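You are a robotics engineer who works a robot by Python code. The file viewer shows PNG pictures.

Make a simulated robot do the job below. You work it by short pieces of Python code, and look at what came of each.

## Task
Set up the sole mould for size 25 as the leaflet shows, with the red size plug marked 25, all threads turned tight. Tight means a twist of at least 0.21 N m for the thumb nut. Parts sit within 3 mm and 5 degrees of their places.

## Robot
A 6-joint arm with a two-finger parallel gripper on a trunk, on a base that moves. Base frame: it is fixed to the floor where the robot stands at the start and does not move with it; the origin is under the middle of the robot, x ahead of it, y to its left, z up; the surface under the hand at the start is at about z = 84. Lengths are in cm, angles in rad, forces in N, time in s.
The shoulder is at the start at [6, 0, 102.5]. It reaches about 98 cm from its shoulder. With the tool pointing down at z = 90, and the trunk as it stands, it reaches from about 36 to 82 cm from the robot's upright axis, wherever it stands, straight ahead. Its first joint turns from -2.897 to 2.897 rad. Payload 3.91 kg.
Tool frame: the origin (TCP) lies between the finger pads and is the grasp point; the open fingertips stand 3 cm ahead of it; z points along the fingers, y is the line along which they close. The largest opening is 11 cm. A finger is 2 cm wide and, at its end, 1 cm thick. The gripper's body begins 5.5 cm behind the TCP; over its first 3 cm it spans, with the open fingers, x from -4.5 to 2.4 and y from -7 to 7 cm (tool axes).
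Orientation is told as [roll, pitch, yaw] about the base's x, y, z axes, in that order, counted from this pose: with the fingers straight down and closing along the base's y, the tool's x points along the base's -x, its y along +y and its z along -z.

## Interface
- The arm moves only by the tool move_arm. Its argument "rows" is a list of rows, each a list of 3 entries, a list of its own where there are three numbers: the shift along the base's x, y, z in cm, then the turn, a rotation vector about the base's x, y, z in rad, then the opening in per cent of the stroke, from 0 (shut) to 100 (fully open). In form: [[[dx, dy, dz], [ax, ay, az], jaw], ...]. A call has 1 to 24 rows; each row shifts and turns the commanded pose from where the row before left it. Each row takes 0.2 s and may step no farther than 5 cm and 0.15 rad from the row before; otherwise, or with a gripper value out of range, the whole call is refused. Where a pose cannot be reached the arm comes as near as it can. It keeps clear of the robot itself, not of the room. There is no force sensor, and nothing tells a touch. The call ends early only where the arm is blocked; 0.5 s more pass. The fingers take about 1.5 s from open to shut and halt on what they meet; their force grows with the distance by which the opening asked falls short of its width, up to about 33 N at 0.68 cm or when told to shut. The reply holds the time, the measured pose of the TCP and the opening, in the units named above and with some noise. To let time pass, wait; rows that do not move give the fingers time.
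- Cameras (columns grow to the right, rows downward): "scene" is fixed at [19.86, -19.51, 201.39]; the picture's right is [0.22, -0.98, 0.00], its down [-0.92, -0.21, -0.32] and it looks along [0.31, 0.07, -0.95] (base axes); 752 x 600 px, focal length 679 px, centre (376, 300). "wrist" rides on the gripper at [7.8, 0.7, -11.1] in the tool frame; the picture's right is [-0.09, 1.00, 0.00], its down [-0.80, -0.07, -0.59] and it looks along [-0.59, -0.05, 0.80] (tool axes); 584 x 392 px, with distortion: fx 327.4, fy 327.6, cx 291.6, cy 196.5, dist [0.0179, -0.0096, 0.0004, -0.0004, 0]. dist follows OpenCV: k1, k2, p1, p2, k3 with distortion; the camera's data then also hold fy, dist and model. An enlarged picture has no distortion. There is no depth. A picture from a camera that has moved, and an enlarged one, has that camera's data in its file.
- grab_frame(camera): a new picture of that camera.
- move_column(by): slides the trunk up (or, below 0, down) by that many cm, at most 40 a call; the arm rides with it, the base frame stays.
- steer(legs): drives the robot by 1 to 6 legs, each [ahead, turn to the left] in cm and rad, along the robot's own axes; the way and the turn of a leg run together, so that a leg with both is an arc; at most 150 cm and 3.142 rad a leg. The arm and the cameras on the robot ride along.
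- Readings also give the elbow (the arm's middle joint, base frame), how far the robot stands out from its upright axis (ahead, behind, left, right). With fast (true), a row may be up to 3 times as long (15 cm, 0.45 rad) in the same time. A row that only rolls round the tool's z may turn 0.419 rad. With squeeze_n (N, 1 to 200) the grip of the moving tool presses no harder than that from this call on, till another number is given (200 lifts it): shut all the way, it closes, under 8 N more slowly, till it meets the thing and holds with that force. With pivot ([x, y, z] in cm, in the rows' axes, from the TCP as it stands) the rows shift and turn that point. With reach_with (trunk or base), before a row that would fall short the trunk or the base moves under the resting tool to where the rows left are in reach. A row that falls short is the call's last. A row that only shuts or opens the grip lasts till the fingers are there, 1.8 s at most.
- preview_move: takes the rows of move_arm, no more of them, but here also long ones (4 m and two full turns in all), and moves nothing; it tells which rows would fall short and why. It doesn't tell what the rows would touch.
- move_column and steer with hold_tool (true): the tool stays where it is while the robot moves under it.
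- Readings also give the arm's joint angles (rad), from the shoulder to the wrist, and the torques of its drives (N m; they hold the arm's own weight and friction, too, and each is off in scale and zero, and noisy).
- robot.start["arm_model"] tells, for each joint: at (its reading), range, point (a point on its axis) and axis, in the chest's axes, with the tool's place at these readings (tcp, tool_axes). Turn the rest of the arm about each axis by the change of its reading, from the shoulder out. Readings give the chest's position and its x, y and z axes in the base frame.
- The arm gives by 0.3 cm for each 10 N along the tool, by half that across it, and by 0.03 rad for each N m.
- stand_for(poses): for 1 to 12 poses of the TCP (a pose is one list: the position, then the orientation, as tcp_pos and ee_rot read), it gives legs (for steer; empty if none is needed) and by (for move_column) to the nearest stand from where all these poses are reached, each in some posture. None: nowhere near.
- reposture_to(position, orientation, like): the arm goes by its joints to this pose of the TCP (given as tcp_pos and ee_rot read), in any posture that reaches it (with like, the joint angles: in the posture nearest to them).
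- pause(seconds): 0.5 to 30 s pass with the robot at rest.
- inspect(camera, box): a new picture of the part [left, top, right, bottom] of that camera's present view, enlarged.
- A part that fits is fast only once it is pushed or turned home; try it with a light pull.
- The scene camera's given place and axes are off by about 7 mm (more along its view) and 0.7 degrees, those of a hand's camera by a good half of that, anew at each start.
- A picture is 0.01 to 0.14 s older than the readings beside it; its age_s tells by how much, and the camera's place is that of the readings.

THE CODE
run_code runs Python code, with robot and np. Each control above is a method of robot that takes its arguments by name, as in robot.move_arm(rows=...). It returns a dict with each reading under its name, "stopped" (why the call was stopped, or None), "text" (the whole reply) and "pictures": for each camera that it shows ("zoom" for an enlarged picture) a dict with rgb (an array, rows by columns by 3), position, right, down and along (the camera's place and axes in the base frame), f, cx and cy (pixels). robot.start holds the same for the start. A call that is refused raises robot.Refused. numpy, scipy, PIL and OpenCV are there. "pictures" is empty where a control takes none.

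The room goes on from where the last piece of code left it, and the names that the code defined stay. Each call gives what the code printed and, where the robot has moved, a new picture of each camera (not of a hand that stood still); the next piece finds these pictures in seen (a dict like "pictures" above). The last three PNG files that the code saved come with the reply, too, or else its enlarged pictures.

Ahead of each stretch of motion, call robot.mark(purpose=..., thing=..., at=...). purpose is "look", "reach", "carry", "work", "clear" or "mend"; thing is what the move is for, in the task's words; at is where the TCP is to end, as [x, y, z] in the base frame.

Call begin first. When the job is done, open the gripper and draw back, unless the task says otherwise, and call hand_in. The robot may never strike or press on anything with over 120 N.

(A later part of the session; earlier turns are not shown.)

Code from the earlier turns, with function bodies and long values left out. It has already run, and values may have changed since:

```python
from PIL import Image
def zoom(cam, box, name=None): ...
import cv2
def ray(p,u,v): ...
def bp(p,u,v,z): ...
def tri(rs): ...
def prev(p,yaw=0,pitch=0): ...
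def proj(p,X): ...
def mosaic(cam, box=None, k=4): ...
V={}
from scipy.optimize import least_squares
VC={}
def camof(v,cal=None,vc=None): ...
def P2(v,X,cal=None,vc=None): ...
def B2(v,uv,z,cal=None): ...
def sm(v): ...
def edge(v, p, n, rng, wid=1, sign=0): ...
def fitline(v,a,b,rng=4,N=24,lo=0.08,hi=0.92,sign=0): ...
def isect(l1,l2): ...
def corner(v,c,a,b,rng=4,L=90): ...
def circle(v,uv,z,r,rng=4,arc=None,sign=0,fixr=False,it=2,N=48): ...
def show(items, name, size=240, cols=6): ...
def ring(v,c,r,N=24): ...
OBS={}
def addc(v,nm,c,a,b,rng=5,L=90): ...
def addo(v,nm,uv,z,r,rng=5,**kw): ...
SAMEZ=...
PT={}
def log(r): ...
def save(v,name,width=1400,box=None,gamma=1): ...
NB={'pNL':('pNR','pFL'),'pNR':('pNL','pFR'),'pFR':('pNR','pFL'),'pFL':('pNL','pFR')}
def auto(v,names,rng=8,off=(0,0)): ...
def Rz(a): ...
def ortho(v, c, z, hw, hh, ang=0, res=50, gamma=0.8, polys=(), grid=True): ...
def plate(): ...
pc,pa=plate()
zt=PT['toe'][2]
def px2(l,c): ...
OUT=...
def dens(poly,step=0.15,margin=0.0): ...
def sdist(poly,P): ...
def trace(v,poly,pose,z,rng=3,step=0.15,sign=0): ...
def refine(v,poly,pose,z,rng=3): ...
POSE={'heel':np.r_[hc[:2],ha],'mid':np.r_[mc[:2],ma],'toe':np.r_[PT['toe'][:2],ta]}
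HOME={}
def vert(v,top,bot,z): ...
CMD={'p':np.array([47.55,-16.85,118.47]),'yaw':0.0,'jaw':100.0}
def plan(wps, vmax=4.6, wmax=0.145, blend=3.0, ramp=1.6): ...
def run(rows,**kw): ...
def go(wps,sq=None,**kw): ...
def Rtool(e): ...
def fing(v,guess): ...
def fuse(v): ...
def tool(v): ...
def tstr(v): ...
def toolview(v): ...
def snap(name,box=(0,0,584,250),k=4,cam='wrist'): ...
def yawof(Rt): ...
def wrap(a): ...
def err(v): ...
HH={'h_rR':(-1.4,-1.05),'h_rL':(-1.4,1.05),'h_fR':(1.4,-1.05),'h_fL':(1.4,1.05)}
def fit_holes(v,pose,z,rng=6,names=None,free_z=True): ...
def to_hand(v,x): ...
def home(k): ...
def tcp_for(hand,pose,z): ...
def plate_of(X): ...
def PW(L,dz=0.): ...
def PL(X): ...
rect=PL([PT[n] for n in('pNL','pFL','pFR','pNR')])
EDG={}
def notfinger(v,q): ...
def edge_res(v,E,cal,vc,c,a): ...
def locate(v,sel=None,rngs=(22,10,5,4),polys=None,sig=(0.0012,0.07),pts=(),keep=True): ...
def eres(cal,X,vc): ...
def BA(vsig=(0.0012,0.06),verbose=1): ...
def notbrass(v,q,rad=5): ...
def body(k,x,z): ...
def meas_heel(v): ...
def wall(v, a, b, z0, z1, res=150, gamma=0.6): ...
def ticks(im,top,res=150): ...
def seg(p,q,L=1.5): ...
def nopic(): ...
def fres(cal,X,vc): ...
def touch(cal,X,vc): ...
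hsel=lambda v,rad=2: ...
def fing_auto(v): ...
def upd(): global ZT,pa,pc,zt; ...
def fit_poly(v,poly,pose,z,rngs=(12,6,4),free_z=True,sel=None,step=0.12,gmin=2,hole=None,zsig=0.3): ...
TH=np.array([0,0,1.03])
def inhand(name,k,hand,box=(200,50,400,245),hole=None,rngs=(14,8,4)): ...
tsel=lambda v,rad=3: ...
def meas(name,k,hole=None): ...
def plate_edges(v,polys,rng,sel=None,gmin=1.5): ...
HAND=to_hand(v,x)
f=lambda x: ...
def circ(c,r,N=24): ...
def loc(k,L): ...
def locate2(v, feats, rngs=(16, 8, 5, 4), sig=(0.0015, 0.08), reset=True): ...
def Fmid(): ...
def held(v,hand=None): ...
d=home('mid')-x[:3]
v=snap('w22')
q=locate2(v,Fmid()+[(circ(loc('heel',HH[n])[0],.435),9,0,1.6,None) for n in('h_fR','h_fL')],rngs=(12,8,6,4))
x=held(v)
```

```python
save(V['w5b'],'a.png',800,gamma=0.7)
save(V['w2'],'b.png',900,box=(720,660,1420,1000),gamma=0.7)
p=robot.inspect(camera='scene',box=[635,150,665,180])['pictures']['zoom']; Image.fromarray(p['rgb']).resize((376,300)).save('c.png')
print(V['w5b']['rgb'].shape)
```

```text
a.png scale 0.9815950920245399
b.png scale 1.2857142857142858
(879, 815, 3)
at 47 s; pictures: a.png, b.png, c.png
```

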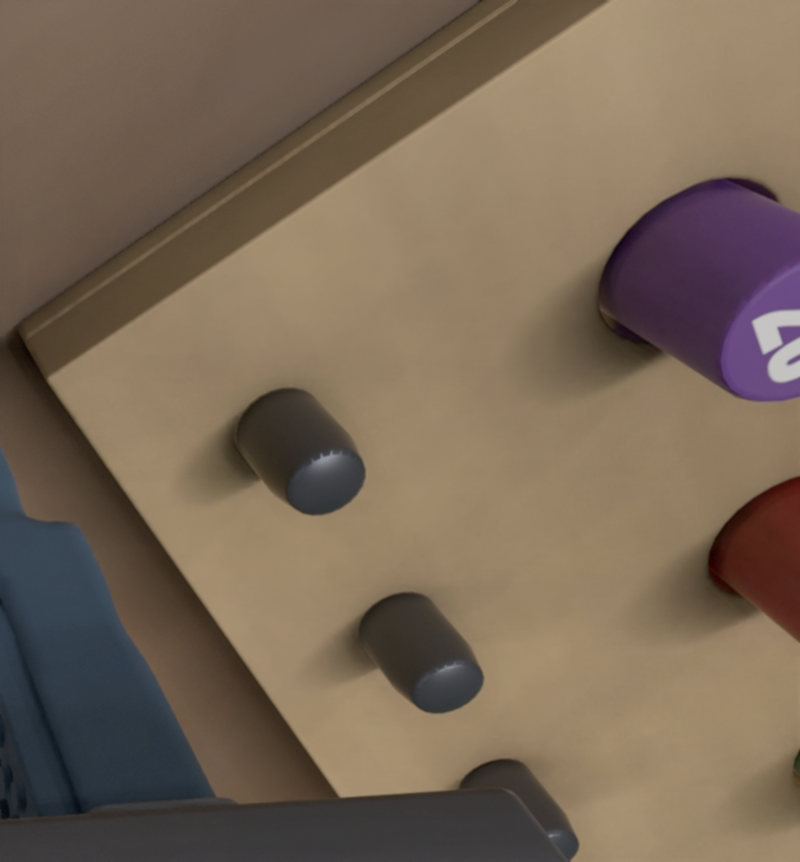

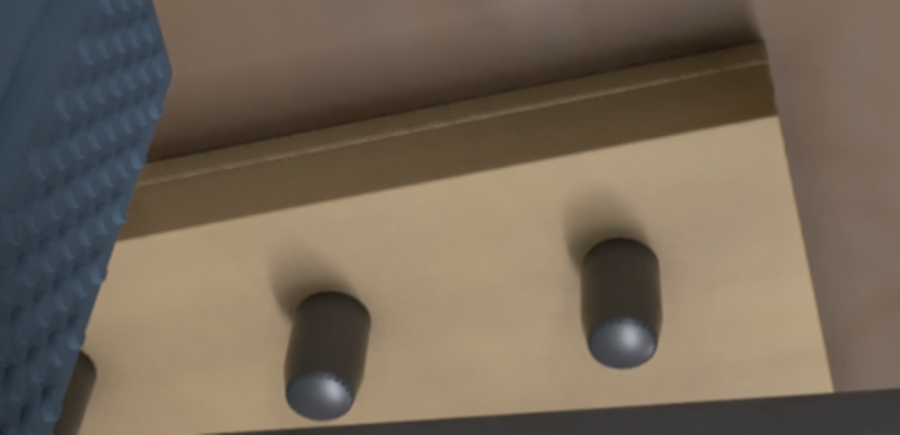

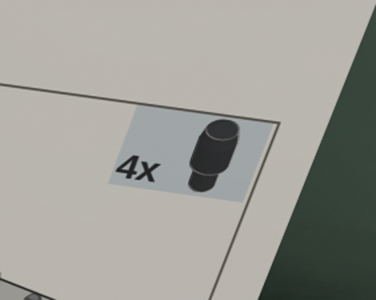

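```python
items=[]
V['w5b']['name']='w5'
def conv(q,a,b): return np.array([b['cx'],b['cy']])+b['f']*(np.array(q)-[a['cx'],a['cy']])/a['f']
for vn in('s2','w5'):
    v=V[vn]; x,_=fit_holes(v,np.array([66.08,0.1,-0.461]),zt,rng=12,free_z=(vn=='w5'))
    for n in HH: addo(v,'g'+n,P2(v,np.r_[x[:2]+Rz(x[2])@HH[n],x[3]])[0],x[3],.43,3)
SAMEZ[1]+=['g'+n for n in HH]
items=[]
v=V['s2']; NL,NR,FR,FL=np.array([(91,540),(376,555),(428,79),(155,66)])/0.8974
addc(v,'rNL',NL,NR,FL);addc(v,'rNR',NR,NL,FR,3);addc(v,'rFR',FR,FL,NR,3);addc(v,'rFL',FL,FR,NL)
v=V['w2']; o=np.array([720,660]); addc(v,'rNR',o+np.array([777,117])/1.2857,o+np.array([400,187])/1.2857,o+np.array([830,385])/1.2857,3,L=200)
v=V['w5b']; addc(v,'rNR',np.array([49,378])/.9816,np.array([330,190])/.9816,np.array([330,785])/.9816,4,L=250); OBS[('w5','rNR')]=conv(OBS[('w5','rNR')],V['w5b'],V['w5'])
addc(V['w1'],'rNL',(2063,597),(1900,630),(2035,790),4)
SAMEZ.append(['rNL','rNR','rFR','rFL'])
show(items,'a.png',160,10)
BA(); upd(); print([PT[n] for n in('rNL','rNR','rFR','rFL')], PT['rNR'][2]-ZT)
def sil(v,c,prof,N=72):
    th=np.linspace(0,2*np.pi,N,endpoint=False); X=np.vstack([np.c_[c[0]+r*np.cos(th),c[1]+r*np.sin(th),np.full(N,c[2]+z)] for r,z in prof])
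    return cv2.convexHull((P2(v,X)).astype(np.float32))[:,0].astype(float)
def hull_sd(H,q):
    a=H;b=np.roll(H,-1,0);t=b-a;L=np.linalg.norm(t,axis=1);k=L>1e-3;a=a[k];t=t[k]/L[k,None];n=np.c_[t[:,1],-t[:,0]]; n*=np.sign(((a-H.mean(0))*n).sum(1))[:,None]
    return (q@n.T-(a*n).sum(1)).max(1)
def sil_edges(v,c,prof,rng,M=60,sign=0):
    H=sil(v,c,prof); Hc=np.vstack([H,H[:1]]); S_=np.r_[0,np.cumsum(np.linalg.norm(np.diff(Hc,axis=0),axis=1))]; ss=np.linspace(0,S_[-1],M,endpoint=False)
    at=lambda s_:np.c_[np.interp(s_%S_[-1],S_,Hc[:,0]),np.interp(s_%S_[-1],S_,Hc[:,1])]
    p=at(ss); t=at(ss+1.5)-at(ss-1.5); t/=np.linalg.norm(t,axis=1)[:,None]; n=np.c_[t[:,1],-t[:,0]]; n*=np.sign(((p-H.mean(0))*n).sum(1))[:,None]
    E=[edge(v,p[i],n[i],rng,1,sign) for i in range(M)]; q=np.array([e[0] for e in E]); g=np.array([e[1] for e in E])
    k=(g>1.5)&(q[:,0]>3)&(q[:,1]>3)&(q[:,0]<v['rgb'].shape[1]-3)&(q[:,1]<v['rgb'].shape[0]-3)
    if v['cam']=='wrist': k&=((q[:,1]-v['cy'])/v['f']<(246-196.5)/327.4-0.062*(q[:,0]-v['cx'])/v['f']-0.008)
    return q[k]
ZR=PT['rNR'][2]
PIN=[B2(V['s2'],np.array(uv)/.8974,ZR+1.6)[0][:2] for uv in [(314,458),(329,341),(343,228),(355,116)]]; print(PIN)
prof=lambda y:[(y[0],0),(y[0],y[1]),(y[2],y[3])]
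y=np.r_[0.6,1.2,0.5,1.6,np.ravel(PIN)]
pairs=[('s2',0),('s2',1),('s2',2),('s2',3),('w2',0),('w2',1),('w5b',0),('w5b',1)]
for rng in(10,5,3):
    Q=[sil_edges(V[vn],np.r_[y[4+2*i:6+2*i],ZR],prof(y),rng*(0.6 if vn=='s2' else 1),sign=1) for vn,i in pairs]
    f=lambda y:np.concatenate([hull_sd(sil(V[vn],np.r_[y[4+2*i:6+2*i],ZR],prof(y)),q) for (vn,i),q in zip(pairs,Q)])
    s_=least_squares(f,y,loss='cauchy',f_scale=1,jac=lambda x:np.array([(f(x+e*3e-3)-f(x-e*3e-3))/6e-3 for e in np.eye(len(x))]).T); y=s_.x
print(y,np.median(np.abs(s_.fun))); PIN=y[4:].reshape(-1,2); PPROF=prof(y)
show([(V[vn],sil(V[vn],np.r_[PIN[i],ZR],PPROF).mean(0),45 if vn=='s2' else 90,[sil(V[vn],np.r_[PIN[i],ZR],PPROF,24)],vn) for vn,i in pairs],'b.png',200,8)
```

```text
cost 71.34342083322335 974 plate [50.5276 -2.9014 87.0142] -1.5025016400651776 zt 86.41424013962781 ZT 84.0142401396278
scene [ 0.0114 -0.0094  0.0062  0.6849 -0.463  -0.07    0.0003]
wrist [-0.0058 -0.0085  0.004  -0.1536 -0.1516 -0.879   0.0009]
{}
[array([66.159, 15.271, 86.019]), array([67.697,  5.438, 86.019]), array([86.425,  8.34 , 86.019]), array([84.892, 18.175, 86.019])] 2.0052213755015913
[array([70.181,  8.043]), array([74.636,  8.692]), array([79.036,  9.349]), array([83.483, 10.082])]
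[ 0.582  1.177  0.496  1.689 70.072  8.021 74.515  8.71  78.963  9.394 83.405 10.082] 0.15109842653833994
at 47 s; pictures: a.png, b.png
```

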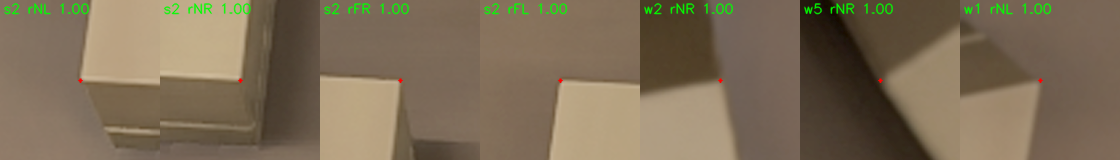

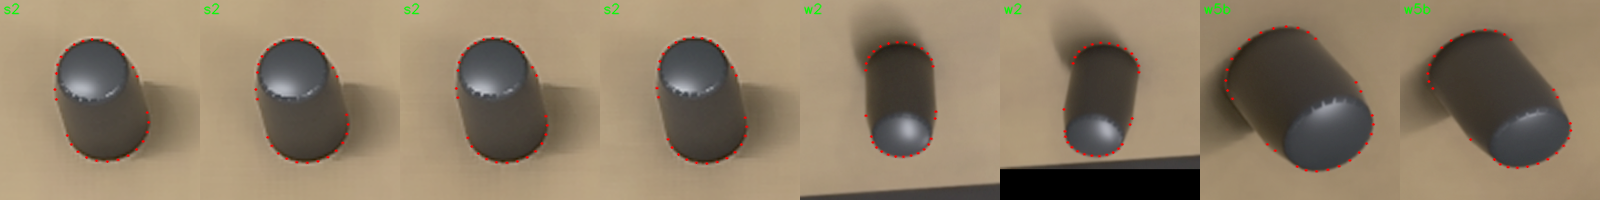

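```python
EDG.pop('w22',None)
robot.mark(purpose="clear",thing="middle insert",at=[50.8,-2.0,94.0])
r=run([[[0,0,0.35],[0,0,0],0],[[0,0,0],[0,0,0],48]])
YP=pa+np.pi/2; OFF=np.array([-0.2,0.0,0.04])
g=np.r_[PIN[0],ZR+0.25+3]
robot.mark(purpose="reach",thing="pin",at=[float(a) for a in g])
p0=CMD['p'].copy(); gc=g-OFF
r=go([((p0[0],p0[1],94.3),CMD['yaw']-0.03,48),((gc[0]-0.3,gc[1]-0.1,94.3),YP+0.05,24),((gc[0],gc[1],91.4),YP,24)],blend=2)
v=snap('w23',(150,40,440,250))
def fit_sil(v,c,prof,rngs=(14,7,4),free_z=False,sign=1,sel=None):
    c=np.array(c,float); z0=c[2]
    for rng in rngs:
        q=sil_edges(v,c,prof,rng,M=80,sign=sign)
        if sel is not None: q=q[sel(q)]
        f=lambda c:np.r_[hull_sd(sil(v,c,prof),q),(c[2]-z0)/(0.3 if free_z else 1e-3)]
        s_=least_squares(f,c,loss='cauchy',f_scale=1+rng/6,jac=lambda x:np.array([(f(x+e*3e-3)-f(x-e*3e-3))/6e-3 for e in np.eye(len(x))]).T); c=s_.x
    return c,round(float((np.abs(s_.fun)<1.2).mean()),2),len(q)
c,gq,n=fit_sil(v,np.r_[PIN[0],ZR],PPROF); t,Rt=tool(v); print(c,gq,n,tstr(v),Rt.T@(c-t))
c2,gq,n=fit_sil(v,c,PPROF,free_z=True); print(c2,gq,Rt.T@(c2-t))
s5=snap('s5',(225,275,430,405),6,'scene'); save(s5,'a.png',900)
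show([(v,P2(v,c)[0],250,[sil(v,c,PPROF,24)],'')],'b.png',500,1)
```

```text
t 47.8 cmd [51.104 -1.992 90.09 ] 1.6485 tcp [50.81, -1.96, 90.13] [-0.001, -0.001, 1.644] open 5.27 
  q [0.058, 0.267, 0.0, 2.318, 0.005, 0.555, -1.705] tau [0.03, -13.56, -0.82, -5.85, 0.01, 0.03, 0.08] chest [7.97, -0.1, 102.47]
t 50.8 cmd [70.272  8.021 91.4  ] 0.0683 tcp [70.04, 7.9, 91.41] [-0.002, 0.0, 0.065] open 2.67 
  q [-0.14, 0.613, 0.0, 1.662, -0.002, 0.867, 0.079] tau [0.27, -21.92, -0.73, -7.6, 0.08, 0.0, 0.11] chest [7.98, -0.1, 102.48]
[70.003  8.044 86.019] 0.67 80 tcp [70.022  7.907 91.459] rot [-0.002  0.     0.064] [0.008 0.147 5.439]
[70.095  8.043 85.843] 0.69 [-0.084  0.139  5.615]
a.png scale 0.7317073170731707
at 51 s; pictures: scene, wrist, a.png, b.png
```

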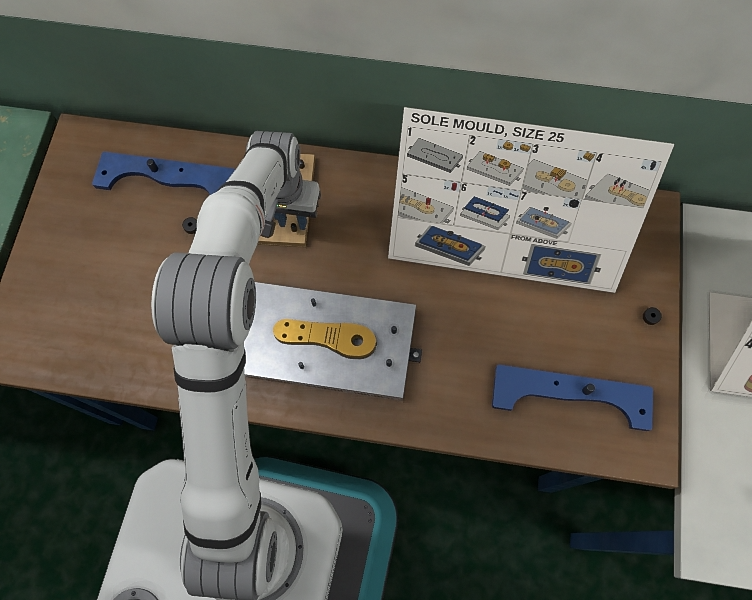

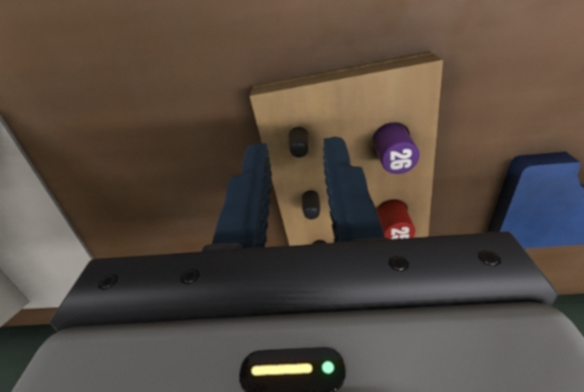

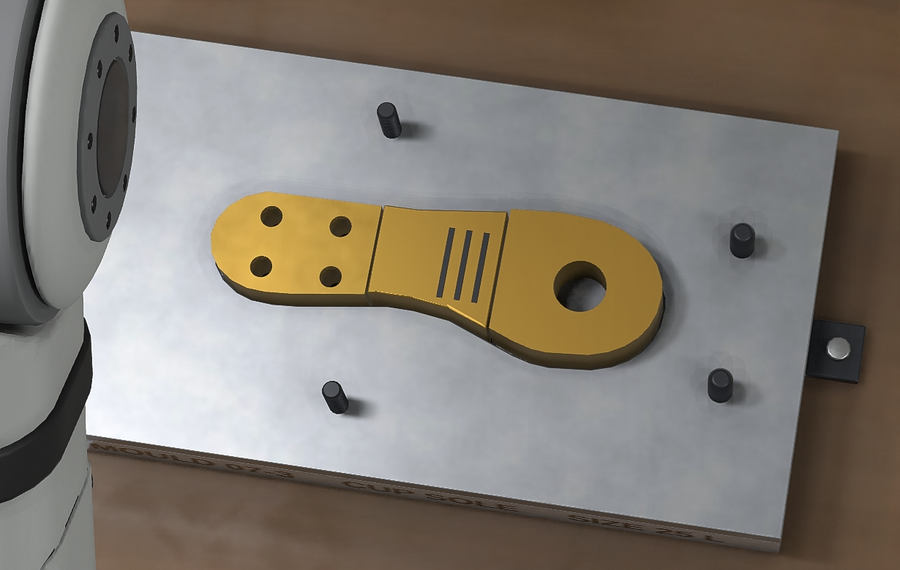

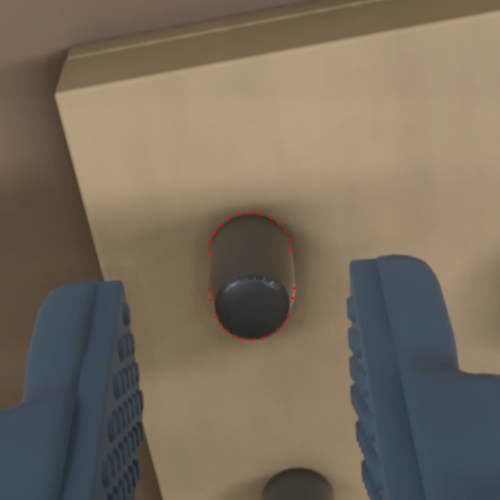

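```python
xh,_=fit_holes(s5,POSE['heel'],pc[2]+1.6,free_z=False); xt,gq=fit_poly(s5,OUT['toe'],POSE['toe'],pc[2]+1.6,free_z=False,hole=TH,rngs=(4,3)); xm,gq=fit_poly(s5,OUT['mid'],home('mid'),pc[2]+1.6,free_z=False,rngs=(3,2))
for k,xx in(('heel',xh),('mid',xm),('toe',xt)): POSE[k]=xx[:3]; print(k,PL(xx[:2]),round(wrap(xx[2]-pa),4),HOME[k])
NB.update({'rNL':('rNR','rFL'),'rNR':('rNL','rFR')})
def locate_pts(v,names,rng=12,sig=(0.0015,0.07)):
    auto(v,names,rng=rng)
    f=lambda x:np.r_[np.concatenate([(P2(v,PT[n],None,x)[0]-OBS[(v['name'],n)])/0.8 for n in names]),x/np.repeat(sig,3)]
    s_=least_squares(f,np.zeros(6),x_scale=np.repeat(sig,3)); VC[v['name']]=s_.x; print(v['name'],s_.x[:3]*1000,s_.x[3:],'res',np.abs(s_.fun[:-6]).max().round(2),tstr(v))
items=[]; locate_pts(v,['rNL','rNR'],rng=14)
c,gq,n=fit_sil(v,np.r_[PIN[0],ZR],PPROF); t,Rt=tool(v); h=Rt.T@(c-t); print(c,h)
d=Rt@(h-[0,0,3.25]); print(d)
r=go([(CMD['p']+d*[1,1,0.4],CMD['yaw'],22),(CMD['p']+d,CMD['yaw'],20)],vmax=1.5,blend=0.3)
r=run([[[0,0,0],[0,0,0],0]])
va=snap('w24',(220,90,370,240)); ca,gq,n=fit_sil(va,np.r_[PIN[0],ZR],PPROF); t,Rt=tool(va); print(ca,Rt.T@(ca-t),gq)
r=go([(CMD['p']+[0,0,2.6],CMD['yaw'],0)],vmax=1.3)
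v=snap('w25',(250,100,340,190),k=6)
show([(va,P2(va,ca)[0],150,[],''),(v,P2(toolview(v),[0,0,3.25])[0],225,[],'')],'b.png',600,2)
```

```text
heel [[-5.442 -0.056]] -0.0019 [-5.357 -0.001 -0.001]
mid [[-0.043  0.337]] -0.0052 [-0.017  0.334 -0.003]
toe [[ 5.75  -0.028]] -0.0069 [ 5.759 -0.107 -0.006]
w23 [ 0.647 -0.259  0.355] [-0.069  0.013  0.336] res 1.33 tcp [69.956  7.93  91.797] rot [-0.001  0.     0.065]
[70.113  8.068 86.02 ] [-0.166  0.132  5.777]
[ 0.157  0.14  -2.527]
t 51.8 cmd [70.429  8.162 88.873] 0.0683 tcp [70.23, 8.11, 88.93] [-0.002, 0.0, 0.065] open 2.26 
  q [-0.143, 0.651, 0.0, 1.67, -0.002, 0.82, 0.08] tau [0.16, -22.22, -0.77, -7.45, -0.01, -0.02, 0.11] chest [7.97, -0.1, 102.48]
t 52.5 cmd [70.429  8.162 88.873] 0.0683 tcp [70.25, 8.13, 88.93] [0.0, 0.0, 0.063] open 1.04 
  q [-0.143, 0.653, 0.0, 1.67, 0.0, 0.82, 0.079] tau [0.43, -22.3, -0.81, -7.11, -0.04, 0.03, 0.09] chest [7.97, -0.09, 102.47]
[70.149  8.132 86.019] [ 0.108 -0.011  3.009] 0.37
t 53.6 cmd [70.429  8.162 91.473] 0.0683 tcp [70.22, 8.04, 91.5] [-0.003, -0.001, 0.063] open 1.04 
  q [-0.143, 0.613, 0.0, 1.656, -0.002, 0.873, 0.08] tau [-0.09, -21.64, -0.72, -8.1, 0.01, 0.18, 0.13] chest [7.99, -0.1, 102.47]
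at 54 s; pictures: scene, wrist, b.png
```

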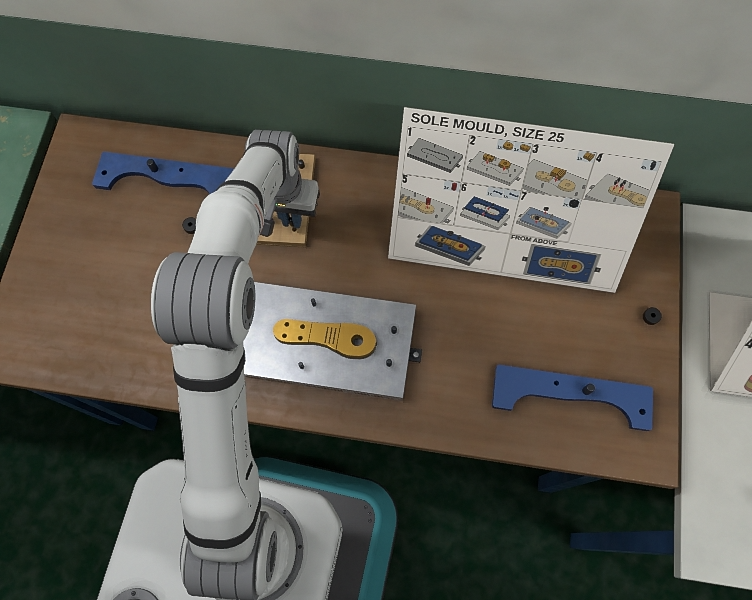

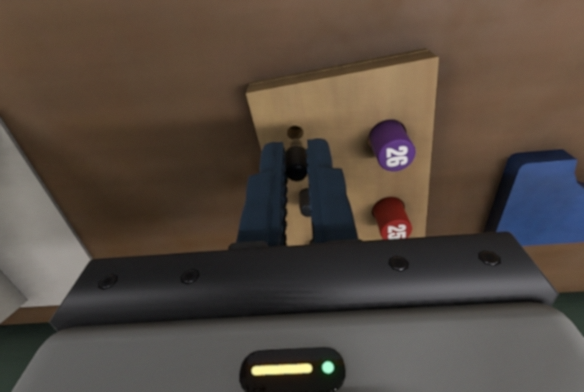

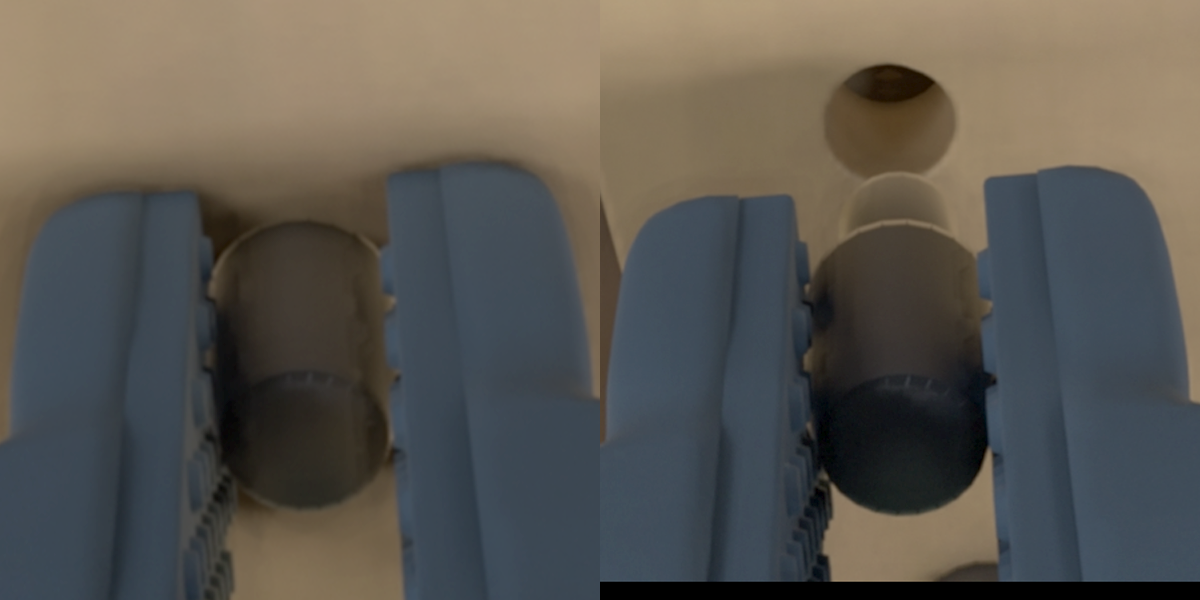

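```python
show(items[-2:],'a.png',200,2)
for n in('rNL','rNR'): OBS.pop(('w23',n),None)
print(tstr(va),tstr(v))
tv=toolview(v)
def arcfit(tv,c0,z,r,arc,rng=6,sign=0):
    q,c,r2,g=circle(tv,P2(tv,[c0[0],c0[1],z])[0],z,r,rng,arc=arc,sign=sign,fixr=True,it=3); return c,g
marks=[]
for zs in (3.03,):
    c1,g1=arcfit(tv,(0.1,0),zs,0.6,(-0.8,0.8)); c2,g2=arcfit(tv,(0.1,0),zs-1.7,0.5,(np.pi-1.1,np.pi+1.1)); c3,g3=arcfit(tv,(0.1,0),zs-1.7,0.5,(-0.8,0.8),3)
    print(zs,c1,g1,c2,g2,c3,g3)
    marks+=[ring(tv,c1,0.6),ring(tv,c2,0.5)]
for L in (0.8,1.0,1.2):
    q,c,r,g=circle(tv,P2(tv,[c1[0],0,3.03+1.0])[0],3.03+L,0.37,8,arc=(-1.3,1.3),it=4); print(L,c,r,g)
marks.append(ring(tv,c,r))
q,ch,rh,g=circle(v,P2(v,np.r_[PIN[0]+[0,0.05],ZR])[0],ZR,0.47,12,it=4); print('rack hole',ch,rh,g)
show([(v,P2(tv,[0,0,3.25])[0],200,marks+[ring(v,ch,rh)],'')],'b.png',800,1)
```

```text
tcp [70.254  8.15  89.028] rot [ 0.    -0.001  0.062] tcp [70.21   8.028 91.594] rot [-0.002 -0.001  0.062]
3.03 [0.067 0.002 3.03 ] 1.0 [0.115 0.006 1.33 ] 0.9791666666666666 [0.101 0.005 1.33 ] 0.875
0.8 [0.334 0.016 3.83 ] 0.30011965261710927 0.75
1.0 [0.23  0.008 4.03 ] 0.303984445569788 0.75
1.2 [0.125 0.001 4.23 ] 0.3078452604369943 0.75
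rack hole [70.086  7.961 86.019] 0.4684381963486493 0.75
at 54 s; pictures: a.png, b.png
```

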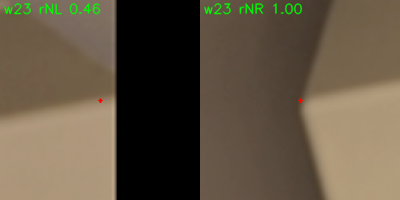

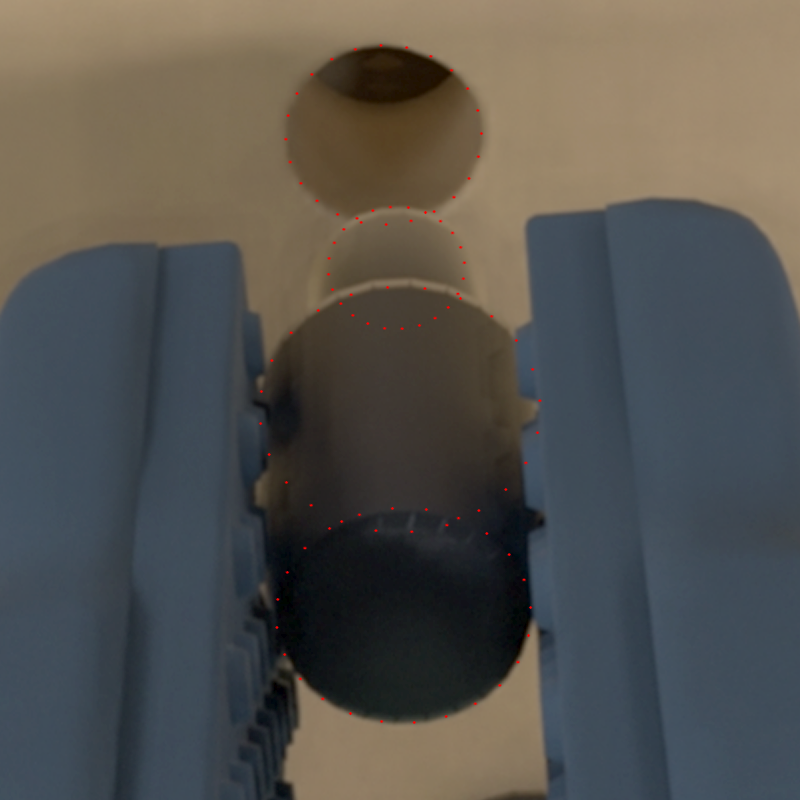

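```python
HP=np.array([0.11,0.003,3.03])   # pin's shoulder centre in the tool frame
ZI=pc[2]+1.6
def hole(n): return np.r_[POSE['heel'][:2]+Rz(POSE['heel'][2])@HH[n],ZI]
def Fheel(skip=()): return [(rect,0.5,0,0,None),(circ(loc('toe',[0,0])[0],1.03,40),9,0,1.6,None)]+[(circ(loc('heel',HH[n])[0],.435),9,1,1.6,(lambda P,q:notdark(q))) for n in HH if n not in skip]
def notdark(q):
    v=CURV[0]; tv=toolview(v); H=sil(tv,HP,[(0.66,0.05),(0.66,-1.7),(0.45,1.25)]); return hull_sd(H,q)>4
CURV=[None]
def pin_offset(v,n,skip=()):
    CURV[0]=v; q=locate2(v,Fheel(skip),rngs=(14,8,5,4)); t,Rt=tool(v); tip=t+Rt@(HP+[0,0,1.2]); d=hole(n)-tip
    print('hole - tip',d); return d,q
tgt=hole('h_fL'); tp=tgt-Rtool([0,0,YP])@HP; print(tp)
robot.mark(purpose="carry",thing="pin",at=[float(a) for a in tp])
OFF=np.array([-0.25,-0.05,0.06]); c=tp-OFF; p0=CMD['p'].copy()
r=go([((p0[0],p0[1],95.0),YP,0),((c[0],c[1],95.0),YP,0),((c[0],c[1],c[2]+1.6),YP,0)],vmax=4,blend=2)
v=snap('w26'); d,q=pin_offset(v,'h_fL')
show([(v,np.array([1180,560]),300,[q],'')],'b.png',700,1)
```

```text
[51.35   1.201 91.644]
t 55.8 cmd [51.6    1.251 93.184] 0.0683 tcp [51.28, 1.16, 93.22] [-0.003, -0.001, 0.063] open 1.04 
  q [-0.033, 0.206, 0.0, 2.281, -0.002, 0.653, -0.028] tau [-0.48, -12.37, -0.78, -6.32, 0.06, 0.03, 0.15] chest [7.97, -0.1, 102.48]
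w26 inl ['83/83:-0.000', '40/40:0.012', '24/24:0.005', '24/24:0.003', '24/24:0.003', '8/8:0.007'] rms 0.0063 vc [3.363 0.362 0.037] [0.024 0.034 0.108] tcp [51.242  1.248 93.307] rot [ 0.    -0.     0.063]
hole - tip [ 0.108 -0.048 -0.463]
at 56 s; pictures: scene, wrist, b.png
```

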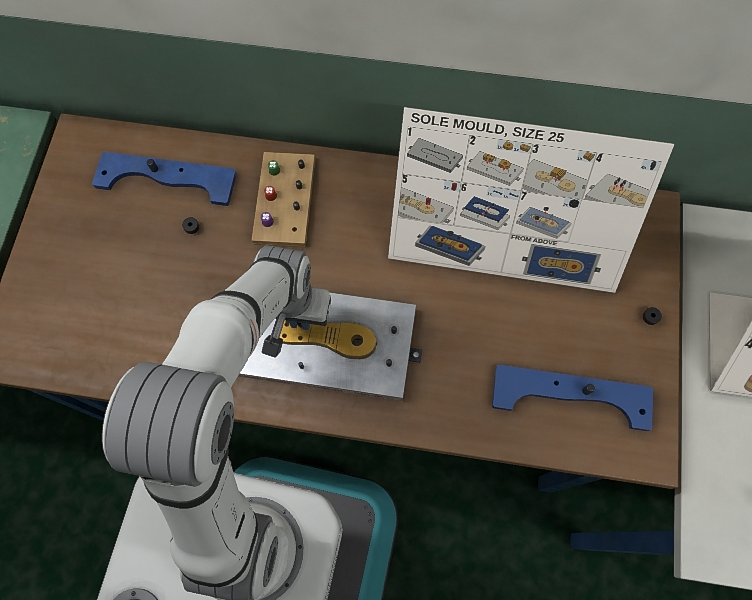

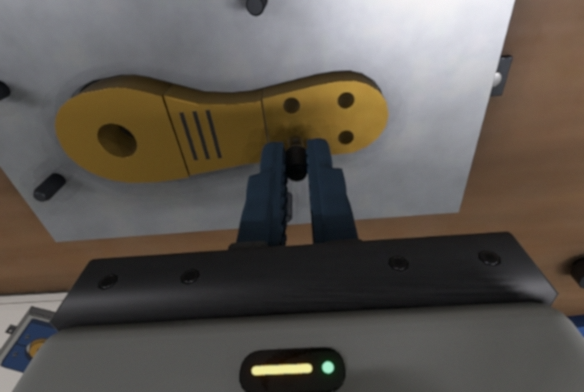

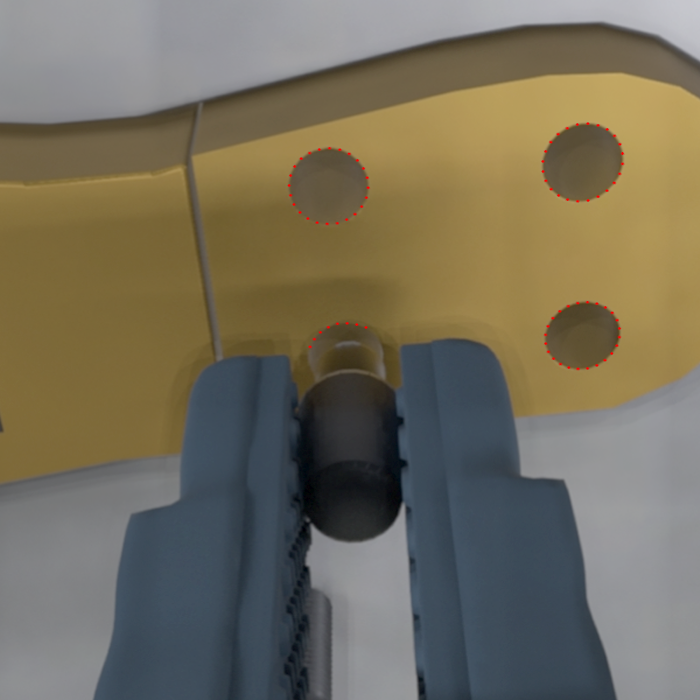

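```python
r=go([(CMD['p']+[d[0],d[1],d[2]+0.08],YP,0)],vmax=0.5)
v=snap('w27'); d,q=pin_offset(v,'h_fL')
show([(v,np.array([1180,560]),200,[q],'')],'b.png',500,1)
```

```text
t 56.5 cmd [51.709  1.203 92.801] 0.0683 tcp [51.4, 1.13, 92.98] [-0.003, 0.001, 0.063] open 1.04 
  q [-0.031, 0.216, 0.0, 2.279, -0.002, 0.646, -0.031] tau [0.49, -12.69, -0.82, -6.89, 0.0, 0.01, 0.07] chest [7.96, -0.1, 102.47]
w27 inl ['83/84:-0.000', '40/40:0.013', '24/24:0.005', '24/24:0.003', '24/24:0.005', '4/4:0.030'] rms 0.0071 vc [ 2.854 -0.197  0.933] [ 0.024 -0.057 -0.057] tcp [51.393  1.184 92.959] rot [0.    0.001 0.063]
hole - tip [-0.037  0.016 -0.115]
at 56 s; pictures: scene, wrist, b.png
```

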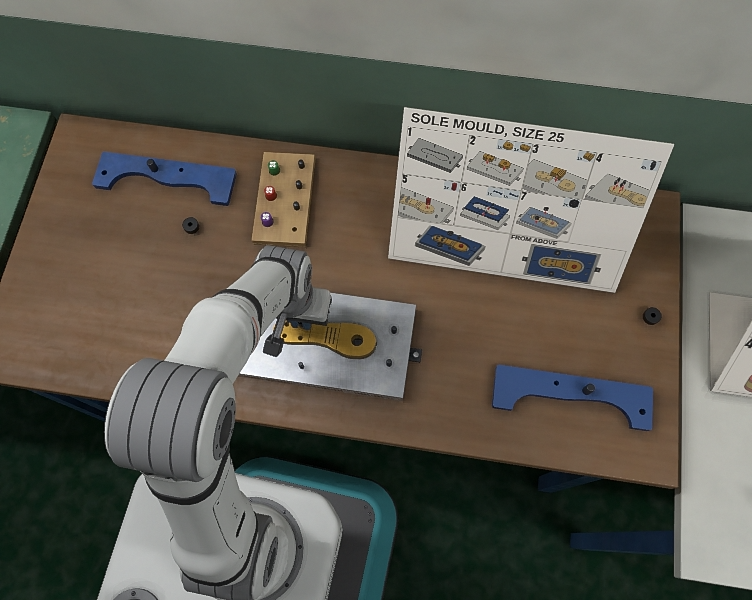

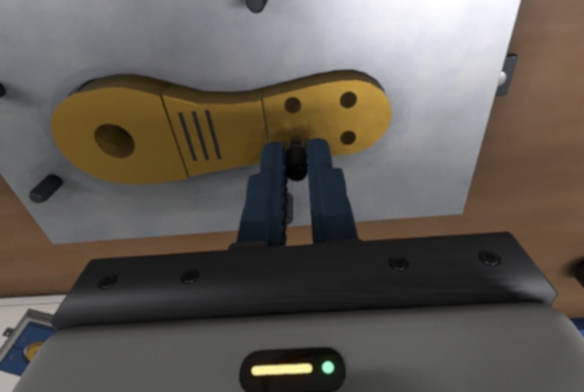

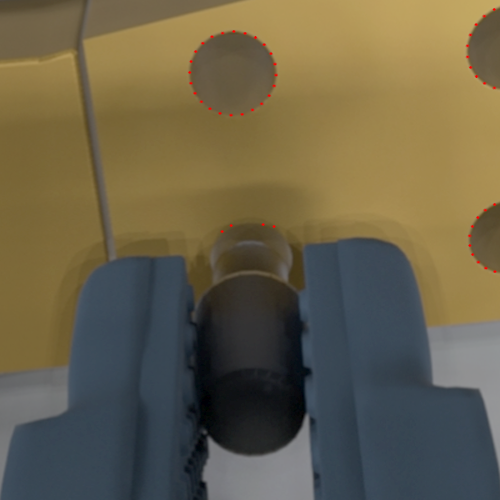

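```python
robot.mark(purpose="work",thing="pin",at=[float(a) for a in tp])
r=go([(CMD['p']+[d[0]*0.5,d[1]*0.5,-1.3],YP,0)],vmax=0.45)
def pin_in_hand(v,z=None):
    tv=toolview(v); z=HP[2] if z is None else z
    c2,g2=arcfit(tv,HP,z-1.7,0.5,(np.pi-1.1,np.pi+1.1),rng=10); print('pin top in hand',c2,round(g2,2)); return c2
v=snap('w28'); d,q=pin_offset(v,'h_fL',skip=['h_fL']); pin_in_hand(v)
show([(v,np.array([1180,560]),200,[q],'')],'b.png',500,1)
```

```text
t 57.7 cmd [51.69   1.211 91.501] 0.0683 tcp [51.48, 1.3, 91.61] [-0.003, -0.001, 0.063] open 1.04 
  q [-0.031, 0.246, 0.0, 2.29, -0.002, 0.607, -0.03] tau [-0.04, -13.13, -0.83, -6.18, -0.04, 0.22, 0.15] chest [7.96, -0.1, 102.48]
w28 inl ['62/63:0.004', '40/40:0.018', '24/24:0.004', '24/24:0.004', '21/21:0.000'] rms 0.0106 vc [2.08  0.143 0.078] [-0.015 -0.009 -0.014] tcp [51.418  1.191 91.623] rot [-0.001 -0.001  0.063]
hole - tip [-0.07   0.012  1.221]
pin top in hand [0.121 0.008 1.33 ] 1.0
at 58 s; pictures: scene, wrist, b.png
```

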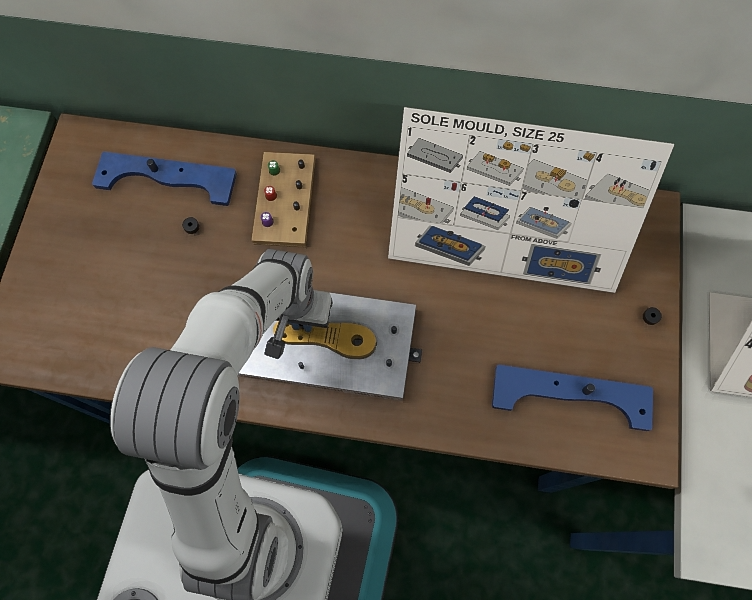

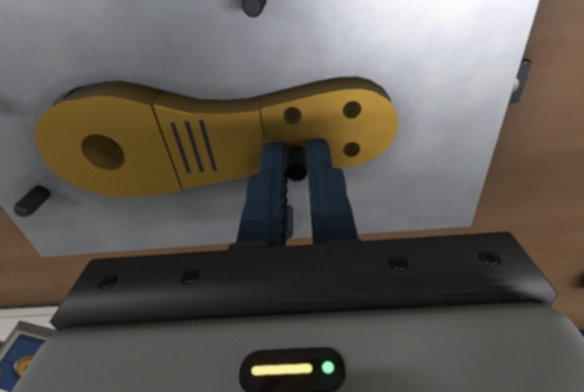

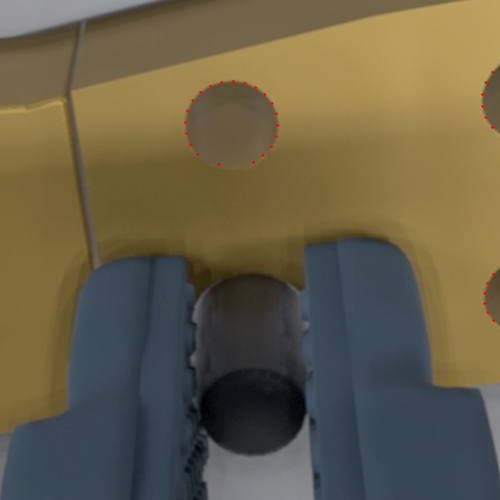

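```python
def rack_locate(v,rngs=(14,8,4)):
    R_=np.array([PT[n][:2] for n in('rNL','rFL','rFR','rNR')]); 
    return locate2(v,[(PL(R_),0.3,0,ZR-pc[2],lambda P,q:notcolour(v,q))],rngs=rngs)
def notcolour(v,q):
    im=sm(v); out=np.ones(len(q),bool)
    for i in range(len(q)):
        pt=im[max(0,int(q[i,1])-9):int(q[i,1])+10,max(0,int(q[i,0])-9):int(q[i,0])+10].reshape(-1,3)
        out[i]=len(pt)>0 and (pt[:,0]>pt[:,2]).all() and (pt[:,1]>0.55*pt[:,0]).all() and (pt[:,1]<pt[:,0]).all()
    return out
def to_pin(i,name):
    g=np.r_[PIN[i],ZR+0.25+3]
    robot.mark(purpose="reach",thing="pin",at=[float(a) for a in g])
    p0=CMD['p'].copy(); gc=g-np.array([-0.21,-0.06,0.07])
    r=go([((p0[0],p0[1],94.8),YP,CMD['jaw']),((gc[0]-0.3,gc[1]-0.1,94.3),YP,22),((gc[0],gc[1],91.4),YP,22)],blend=1.5)
    v=snap(name,(140,20,480,250)); q=rack_locate(v)
    c,gq,n=fit_sil(v,np.r_[PIN[i],ZR],PPROF); t,Rt=tool(v); h=Rt.T@(c-t); print(c,PIN[i],gq,'in hand',h)
    show([(v,np.array([v['cx'],v['cy']-250]),600,[q,sil(v,c,PPROF,24)],'')],'b.png',700,1)
    return v,h,Rt
robot.mark(purpose="clear",thing="pin",at=[51.4,1.2,94.8])
r=run([[[0,0,0],[0,0,0],16.5]])
v,h,Rt=to_pin(1,'w29')
```

```text
t 58.2 cmd [51.69   1.211 91.501] 0.0683 tcp [51.49, 1.3, 91.59] [-0.003, -0.001, 0.063] open 1.79 
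  q [-0.031, 0.246, 0.0, 2.29, -0.002, 0.606, -0.031] tau [0.1, -12.77, -0.83, -6.14, -0.09, 0.0, 0.15] chest [7.96, -0.1, 102.47]
t 60.2 cmd [74.725  8.77  91.4  ] 0.0683 tcp [74.64, 8.73, 91.36] [-0.003, 0.005, 0.065] open 2.43 
  q [-0.147, 0.716, 0.0, 1.47, -0.003, 0.962, 0.086] tau [0.09, -24.74, -0.78, -8.05, 0.09, 0.05, 0.07] chest [7.99, -0.09, 102.48]
w29 inl ['77/77:-0.000'] rms 0.0012 vc [ 0.517 -0.145 -0.984] [-0.01   0.083  0.106] tcp [74.604  8.896 91.479] rot [-0.004  0.006  0.064]
[74.526  8.706 86.019] [74.515  8.71 ] 0.61 in hand [ 0.057 -0.164  5.461]
at 60 s; pictures: scene, wrist, b.png
```

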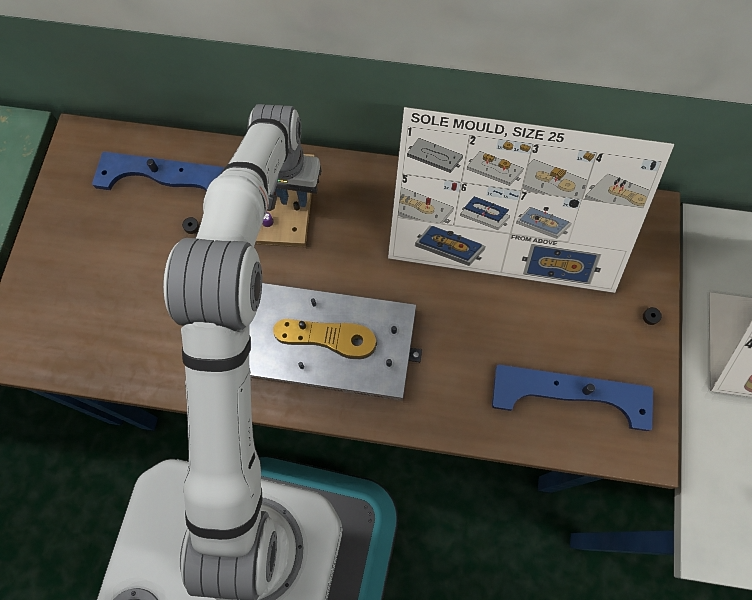

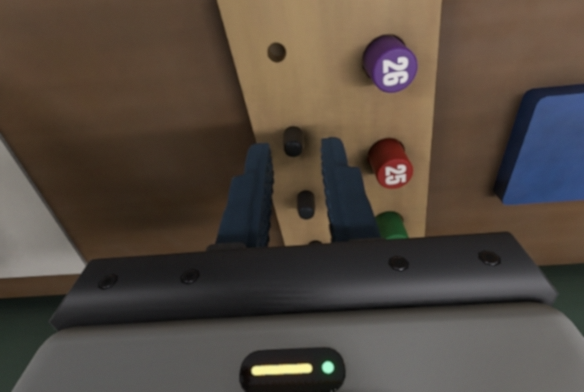

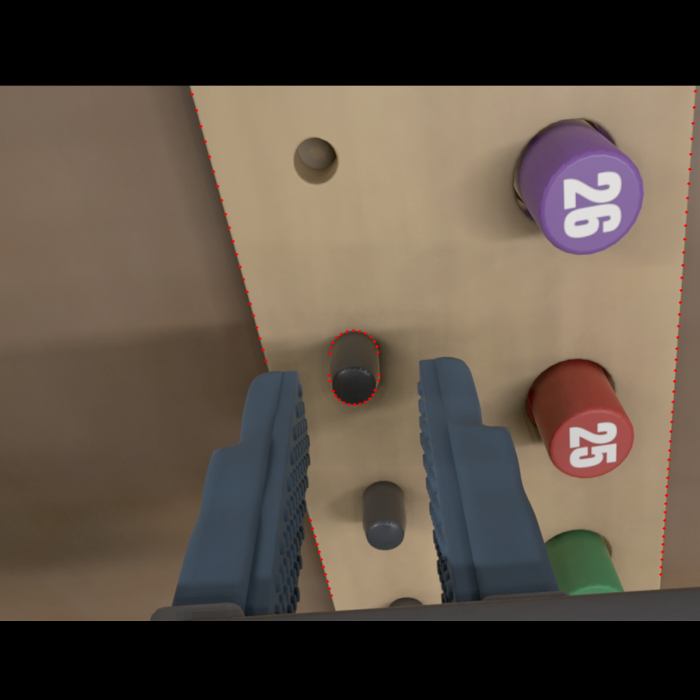

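```python
def grab_pin(h,Rt,name):
    global HP
    d=Rt@(h-[0,0,3.25])
    r=go([(CMD['p']+d*[1,1,0.4],YP,21),(CMD['p']+d,YP,20)],vmax=1.5,blend=0.3)
    r=run([[[0,0,0],[0,0,0],0]])
    v=snap(name,(140,20,480,250)); q=rack_locate(v); t,Rt=tool(v); HP=np.array([0,0,t[2]-ZR]); c=pin_in_hand(v); HP[:2]=c[:2]; print('HP',HP)
    assert 0.9<r['opening']<1.25
def carry_pin(n,name,skip):
    global tp
    tp=hole(n)-Rtool([0,0,YP])@HP
    robot.mark(purpose="carry",thing="pin",at=[float(a) for a in tp])
    c=tp-np.array([-0.31,-0.01,0.12]); p0=CMD['p'].copy()
    r=go([((p0[0],p0[1],91.6),YP,0),((p0[0],p0[1],95.4),YP,0),((c[0],c[1],95.4),YP,0),((c[0],c[1],c[2]+1.55),YP,0)],vmax=4,blend=1.6,ramp=2.5)
    v=snap(name); pin_in_hand(v); d,q=pin_offset(v,n,skip)
    show([(v,np.array([1180,560]),300,[q],'')],'b.png',600,1); return d
grab_pin(h,Rt,'w30')
d=carry_pin('h_rL','w31',['h_fL'])
```

```text
t 61.4 cmd [74.666  8.593 89.19 ] 0.0683 tcp [74.58, 8.52, 89.2] [-0.003, 0.005, 0.065] open 2.24 
  q [-0.143, 0.742, 0.0, 1.487, -0.003, 0.916, 0.08] tau [0.06, -23.83, -0.71, -8.28, 0.01, 0.14, 0.11] chest [7.98, -0.1, 102.47]
t 62.2 cmd [74.666  8.593 89.19 ] 0.0683 tcp [74.54, 8.53, 89.21] [-0.002, -0.002, 0.065] open 1.0 
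  q [-0.141, 0.738, 0.0, 1.494, -0.003, 0.908, 0.08] tau [0.57, -24.63, -0.88, -7.78, -0.06, 0.26, 0.08] chest [7.98, -0.09, 102.47]
w30 inl ['62/62:-0.000'] rms 0.0016 vc [ 0.354  0.373 -0.171] [-0.009  0.076  0.058] tcp [74.565  8.67  89.295] rot [-0.003 -0.002  0.064]
pin top in hand [-0.004  0.014  1.576] 0.85
HP [-0.004  0.014  3.276]
t 64.7 cmd [51.362  3.986 93.32 ] 0.0683 tcp [51.26, 4.07, 93.06] [-0.004, 0.0, 0.065] open 1.0 
  q [-0.108, 0.209, 0.0, 2.279, -0.005, 0.653, 0.049] tau [-0.09, -13.35, -0.76, -6.86, -0.01, 0.18, 0.12] chest [7.96, -0.1, 102.48]
pin top in hand [-0.012  0.009  1.576] 1.0
w31 inl ['76/76:0.003', '40/40:0.016', '24/24:0.002', '8/9:0.003', '24/24:0.005'] rms 0.0123 vc [ 1.785 -0.335  0.087] [-0.095  0.033  0.025] tcp [51.137  4.058 93.225] rot [-0.003 -0.001  0.063]
hole - tip [-0.089 -0.071 -0.135]
at 65 s; pictures: scene, wrist, b.png
```

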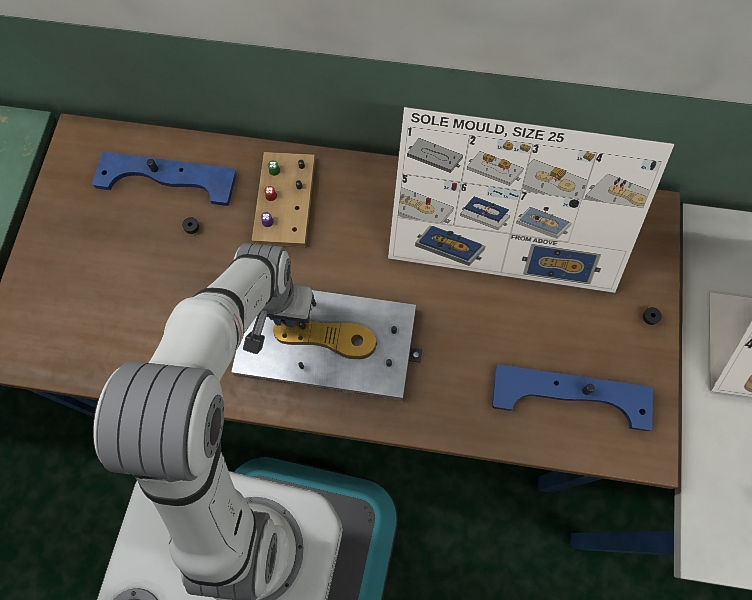

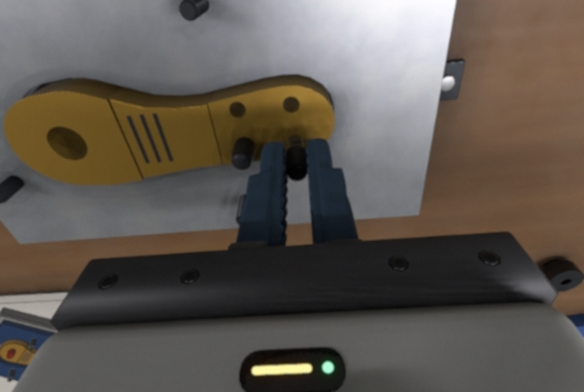

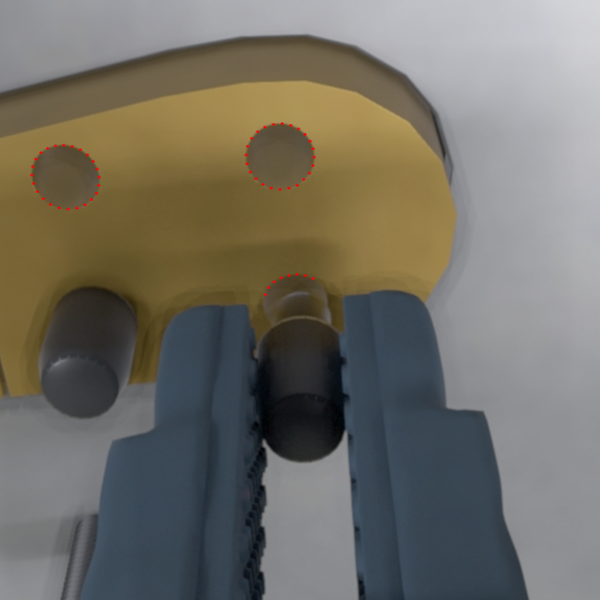

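```python
def refit_heel(v,skip):
    x=POSE['heel'].copy()
    for rng in(7,4):
        Ps=[];Ns=[];Qs=[]
        for poly,step,sg in [(circ(HH[n],.435),9,1) for n in HH if n not in skip]:
            P,N,q,g=trace(v,poly,x,ZI,rng,step,sg); k=notdark(q)&notfinger(v,q)&(g>1.5); Ps.append(P[k]);Ns.append(N[k]);Qs.append(q[k])
        P,N,q=map(np.vstack,(Ps,Ns,Qs)); X=B2(v,q,ZI)[:,:2]
        x0=POSE['heel']; f=lambda x:np.r_[(((X-x[:2])@Rz(x[2])-P)*N).sum(1)/0.01,(x-x0)/[.05,.05,.01]]
        x=least_squares(f,x,loss='cauchy').x
    POSE['heel']=x; print('heel',PL(x[:2]),round(wrap(x[2]-pa),4))
def pin_offset(v,n,skip=()):
    CURV[0]=v; locate2(v,Fheel(list(HH)),rngs=(14,8,5,4)); refit_heel(v,skip)
    q=locate2(v,Fheel(skip),rngs=(4,),reset=False); t,Rt=tool(v); tip=t+Rt@(HP+[0,0,1.2]); d=hole(n)-tip
    print('hole - tip',d); return d,q
v=V['w31']; d,q=pin_offset(v,'h_rL',['h_fL'])
r=go([(CMD['p']+[d[0]*0.8,d[1]*0.8,-0.03],YP,0)],vmax=0.5)
v=snap('w32'); d,q=pin_offset(v,'h_rL',['h_fL']); nopic()
```

```text
w31 inl ['76/76:-0.000', '40/40:0.014'] rms 0.0077 vc [2.571 1.117 0.262] [-0.058  0.007  0.044] tcp [51.158  4.041 93.233] rot [-0.002  0.001  0.064]
heel [[-5.419 -0.028]] 0.0023
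w31 inl ['76/76:-0.000', '40/40:0.014', '24/24:0.005', '8/9:0.009', '24/24:0.003'] rms 0.0066 vc [2.592 1.124 0.261] [-0.057  0.006  0.045] tcp [51.158  4.041 93.233] rot [-0.002  0.001  0.064]
hole - tip [-0.08  -0.075 -0.143]
t 65.2 cmd [51.298  3.926 93.29 ] 0.0683 tcp [51.1, 3.91, 93.21] [-0.004, 0.0, 0.065] open 1.0 
  q [-0.106, 0.208, 0.0, 2.281, -0.005, 0.653, 0.045] tau [0.37, -13.25, -0.79, -6.55, 0.06, 0.04, 0.06] chest [7.96, -0.1, 102.47]
w32 inl ['77/77:-0.000', '40/40:0.014'] rms 0.0077 vc [ 2.858  0.925 -0.722] [0.039 0.026 0.044] tcp [51.098  3.936 93.265] rot [-0.001  0.     0.064]
heel [[-5.418 -0.029]] 0.0024
w32 inl ['77/77:-0.000', '40/40:0.014', '24/24:0.004', '6/8:0.012', '24/24:0.003'] rms 0.0068 vc [ 2.857  0.969 -0.754] [0.041 0.026 0.045] tcp [51.099  3.936 93.265] rot [-0.001  0.     0.064]
hole - tip [-0.024  0.029 -0.175]
at 65 s; pictures: scene, wrist, z.png
```

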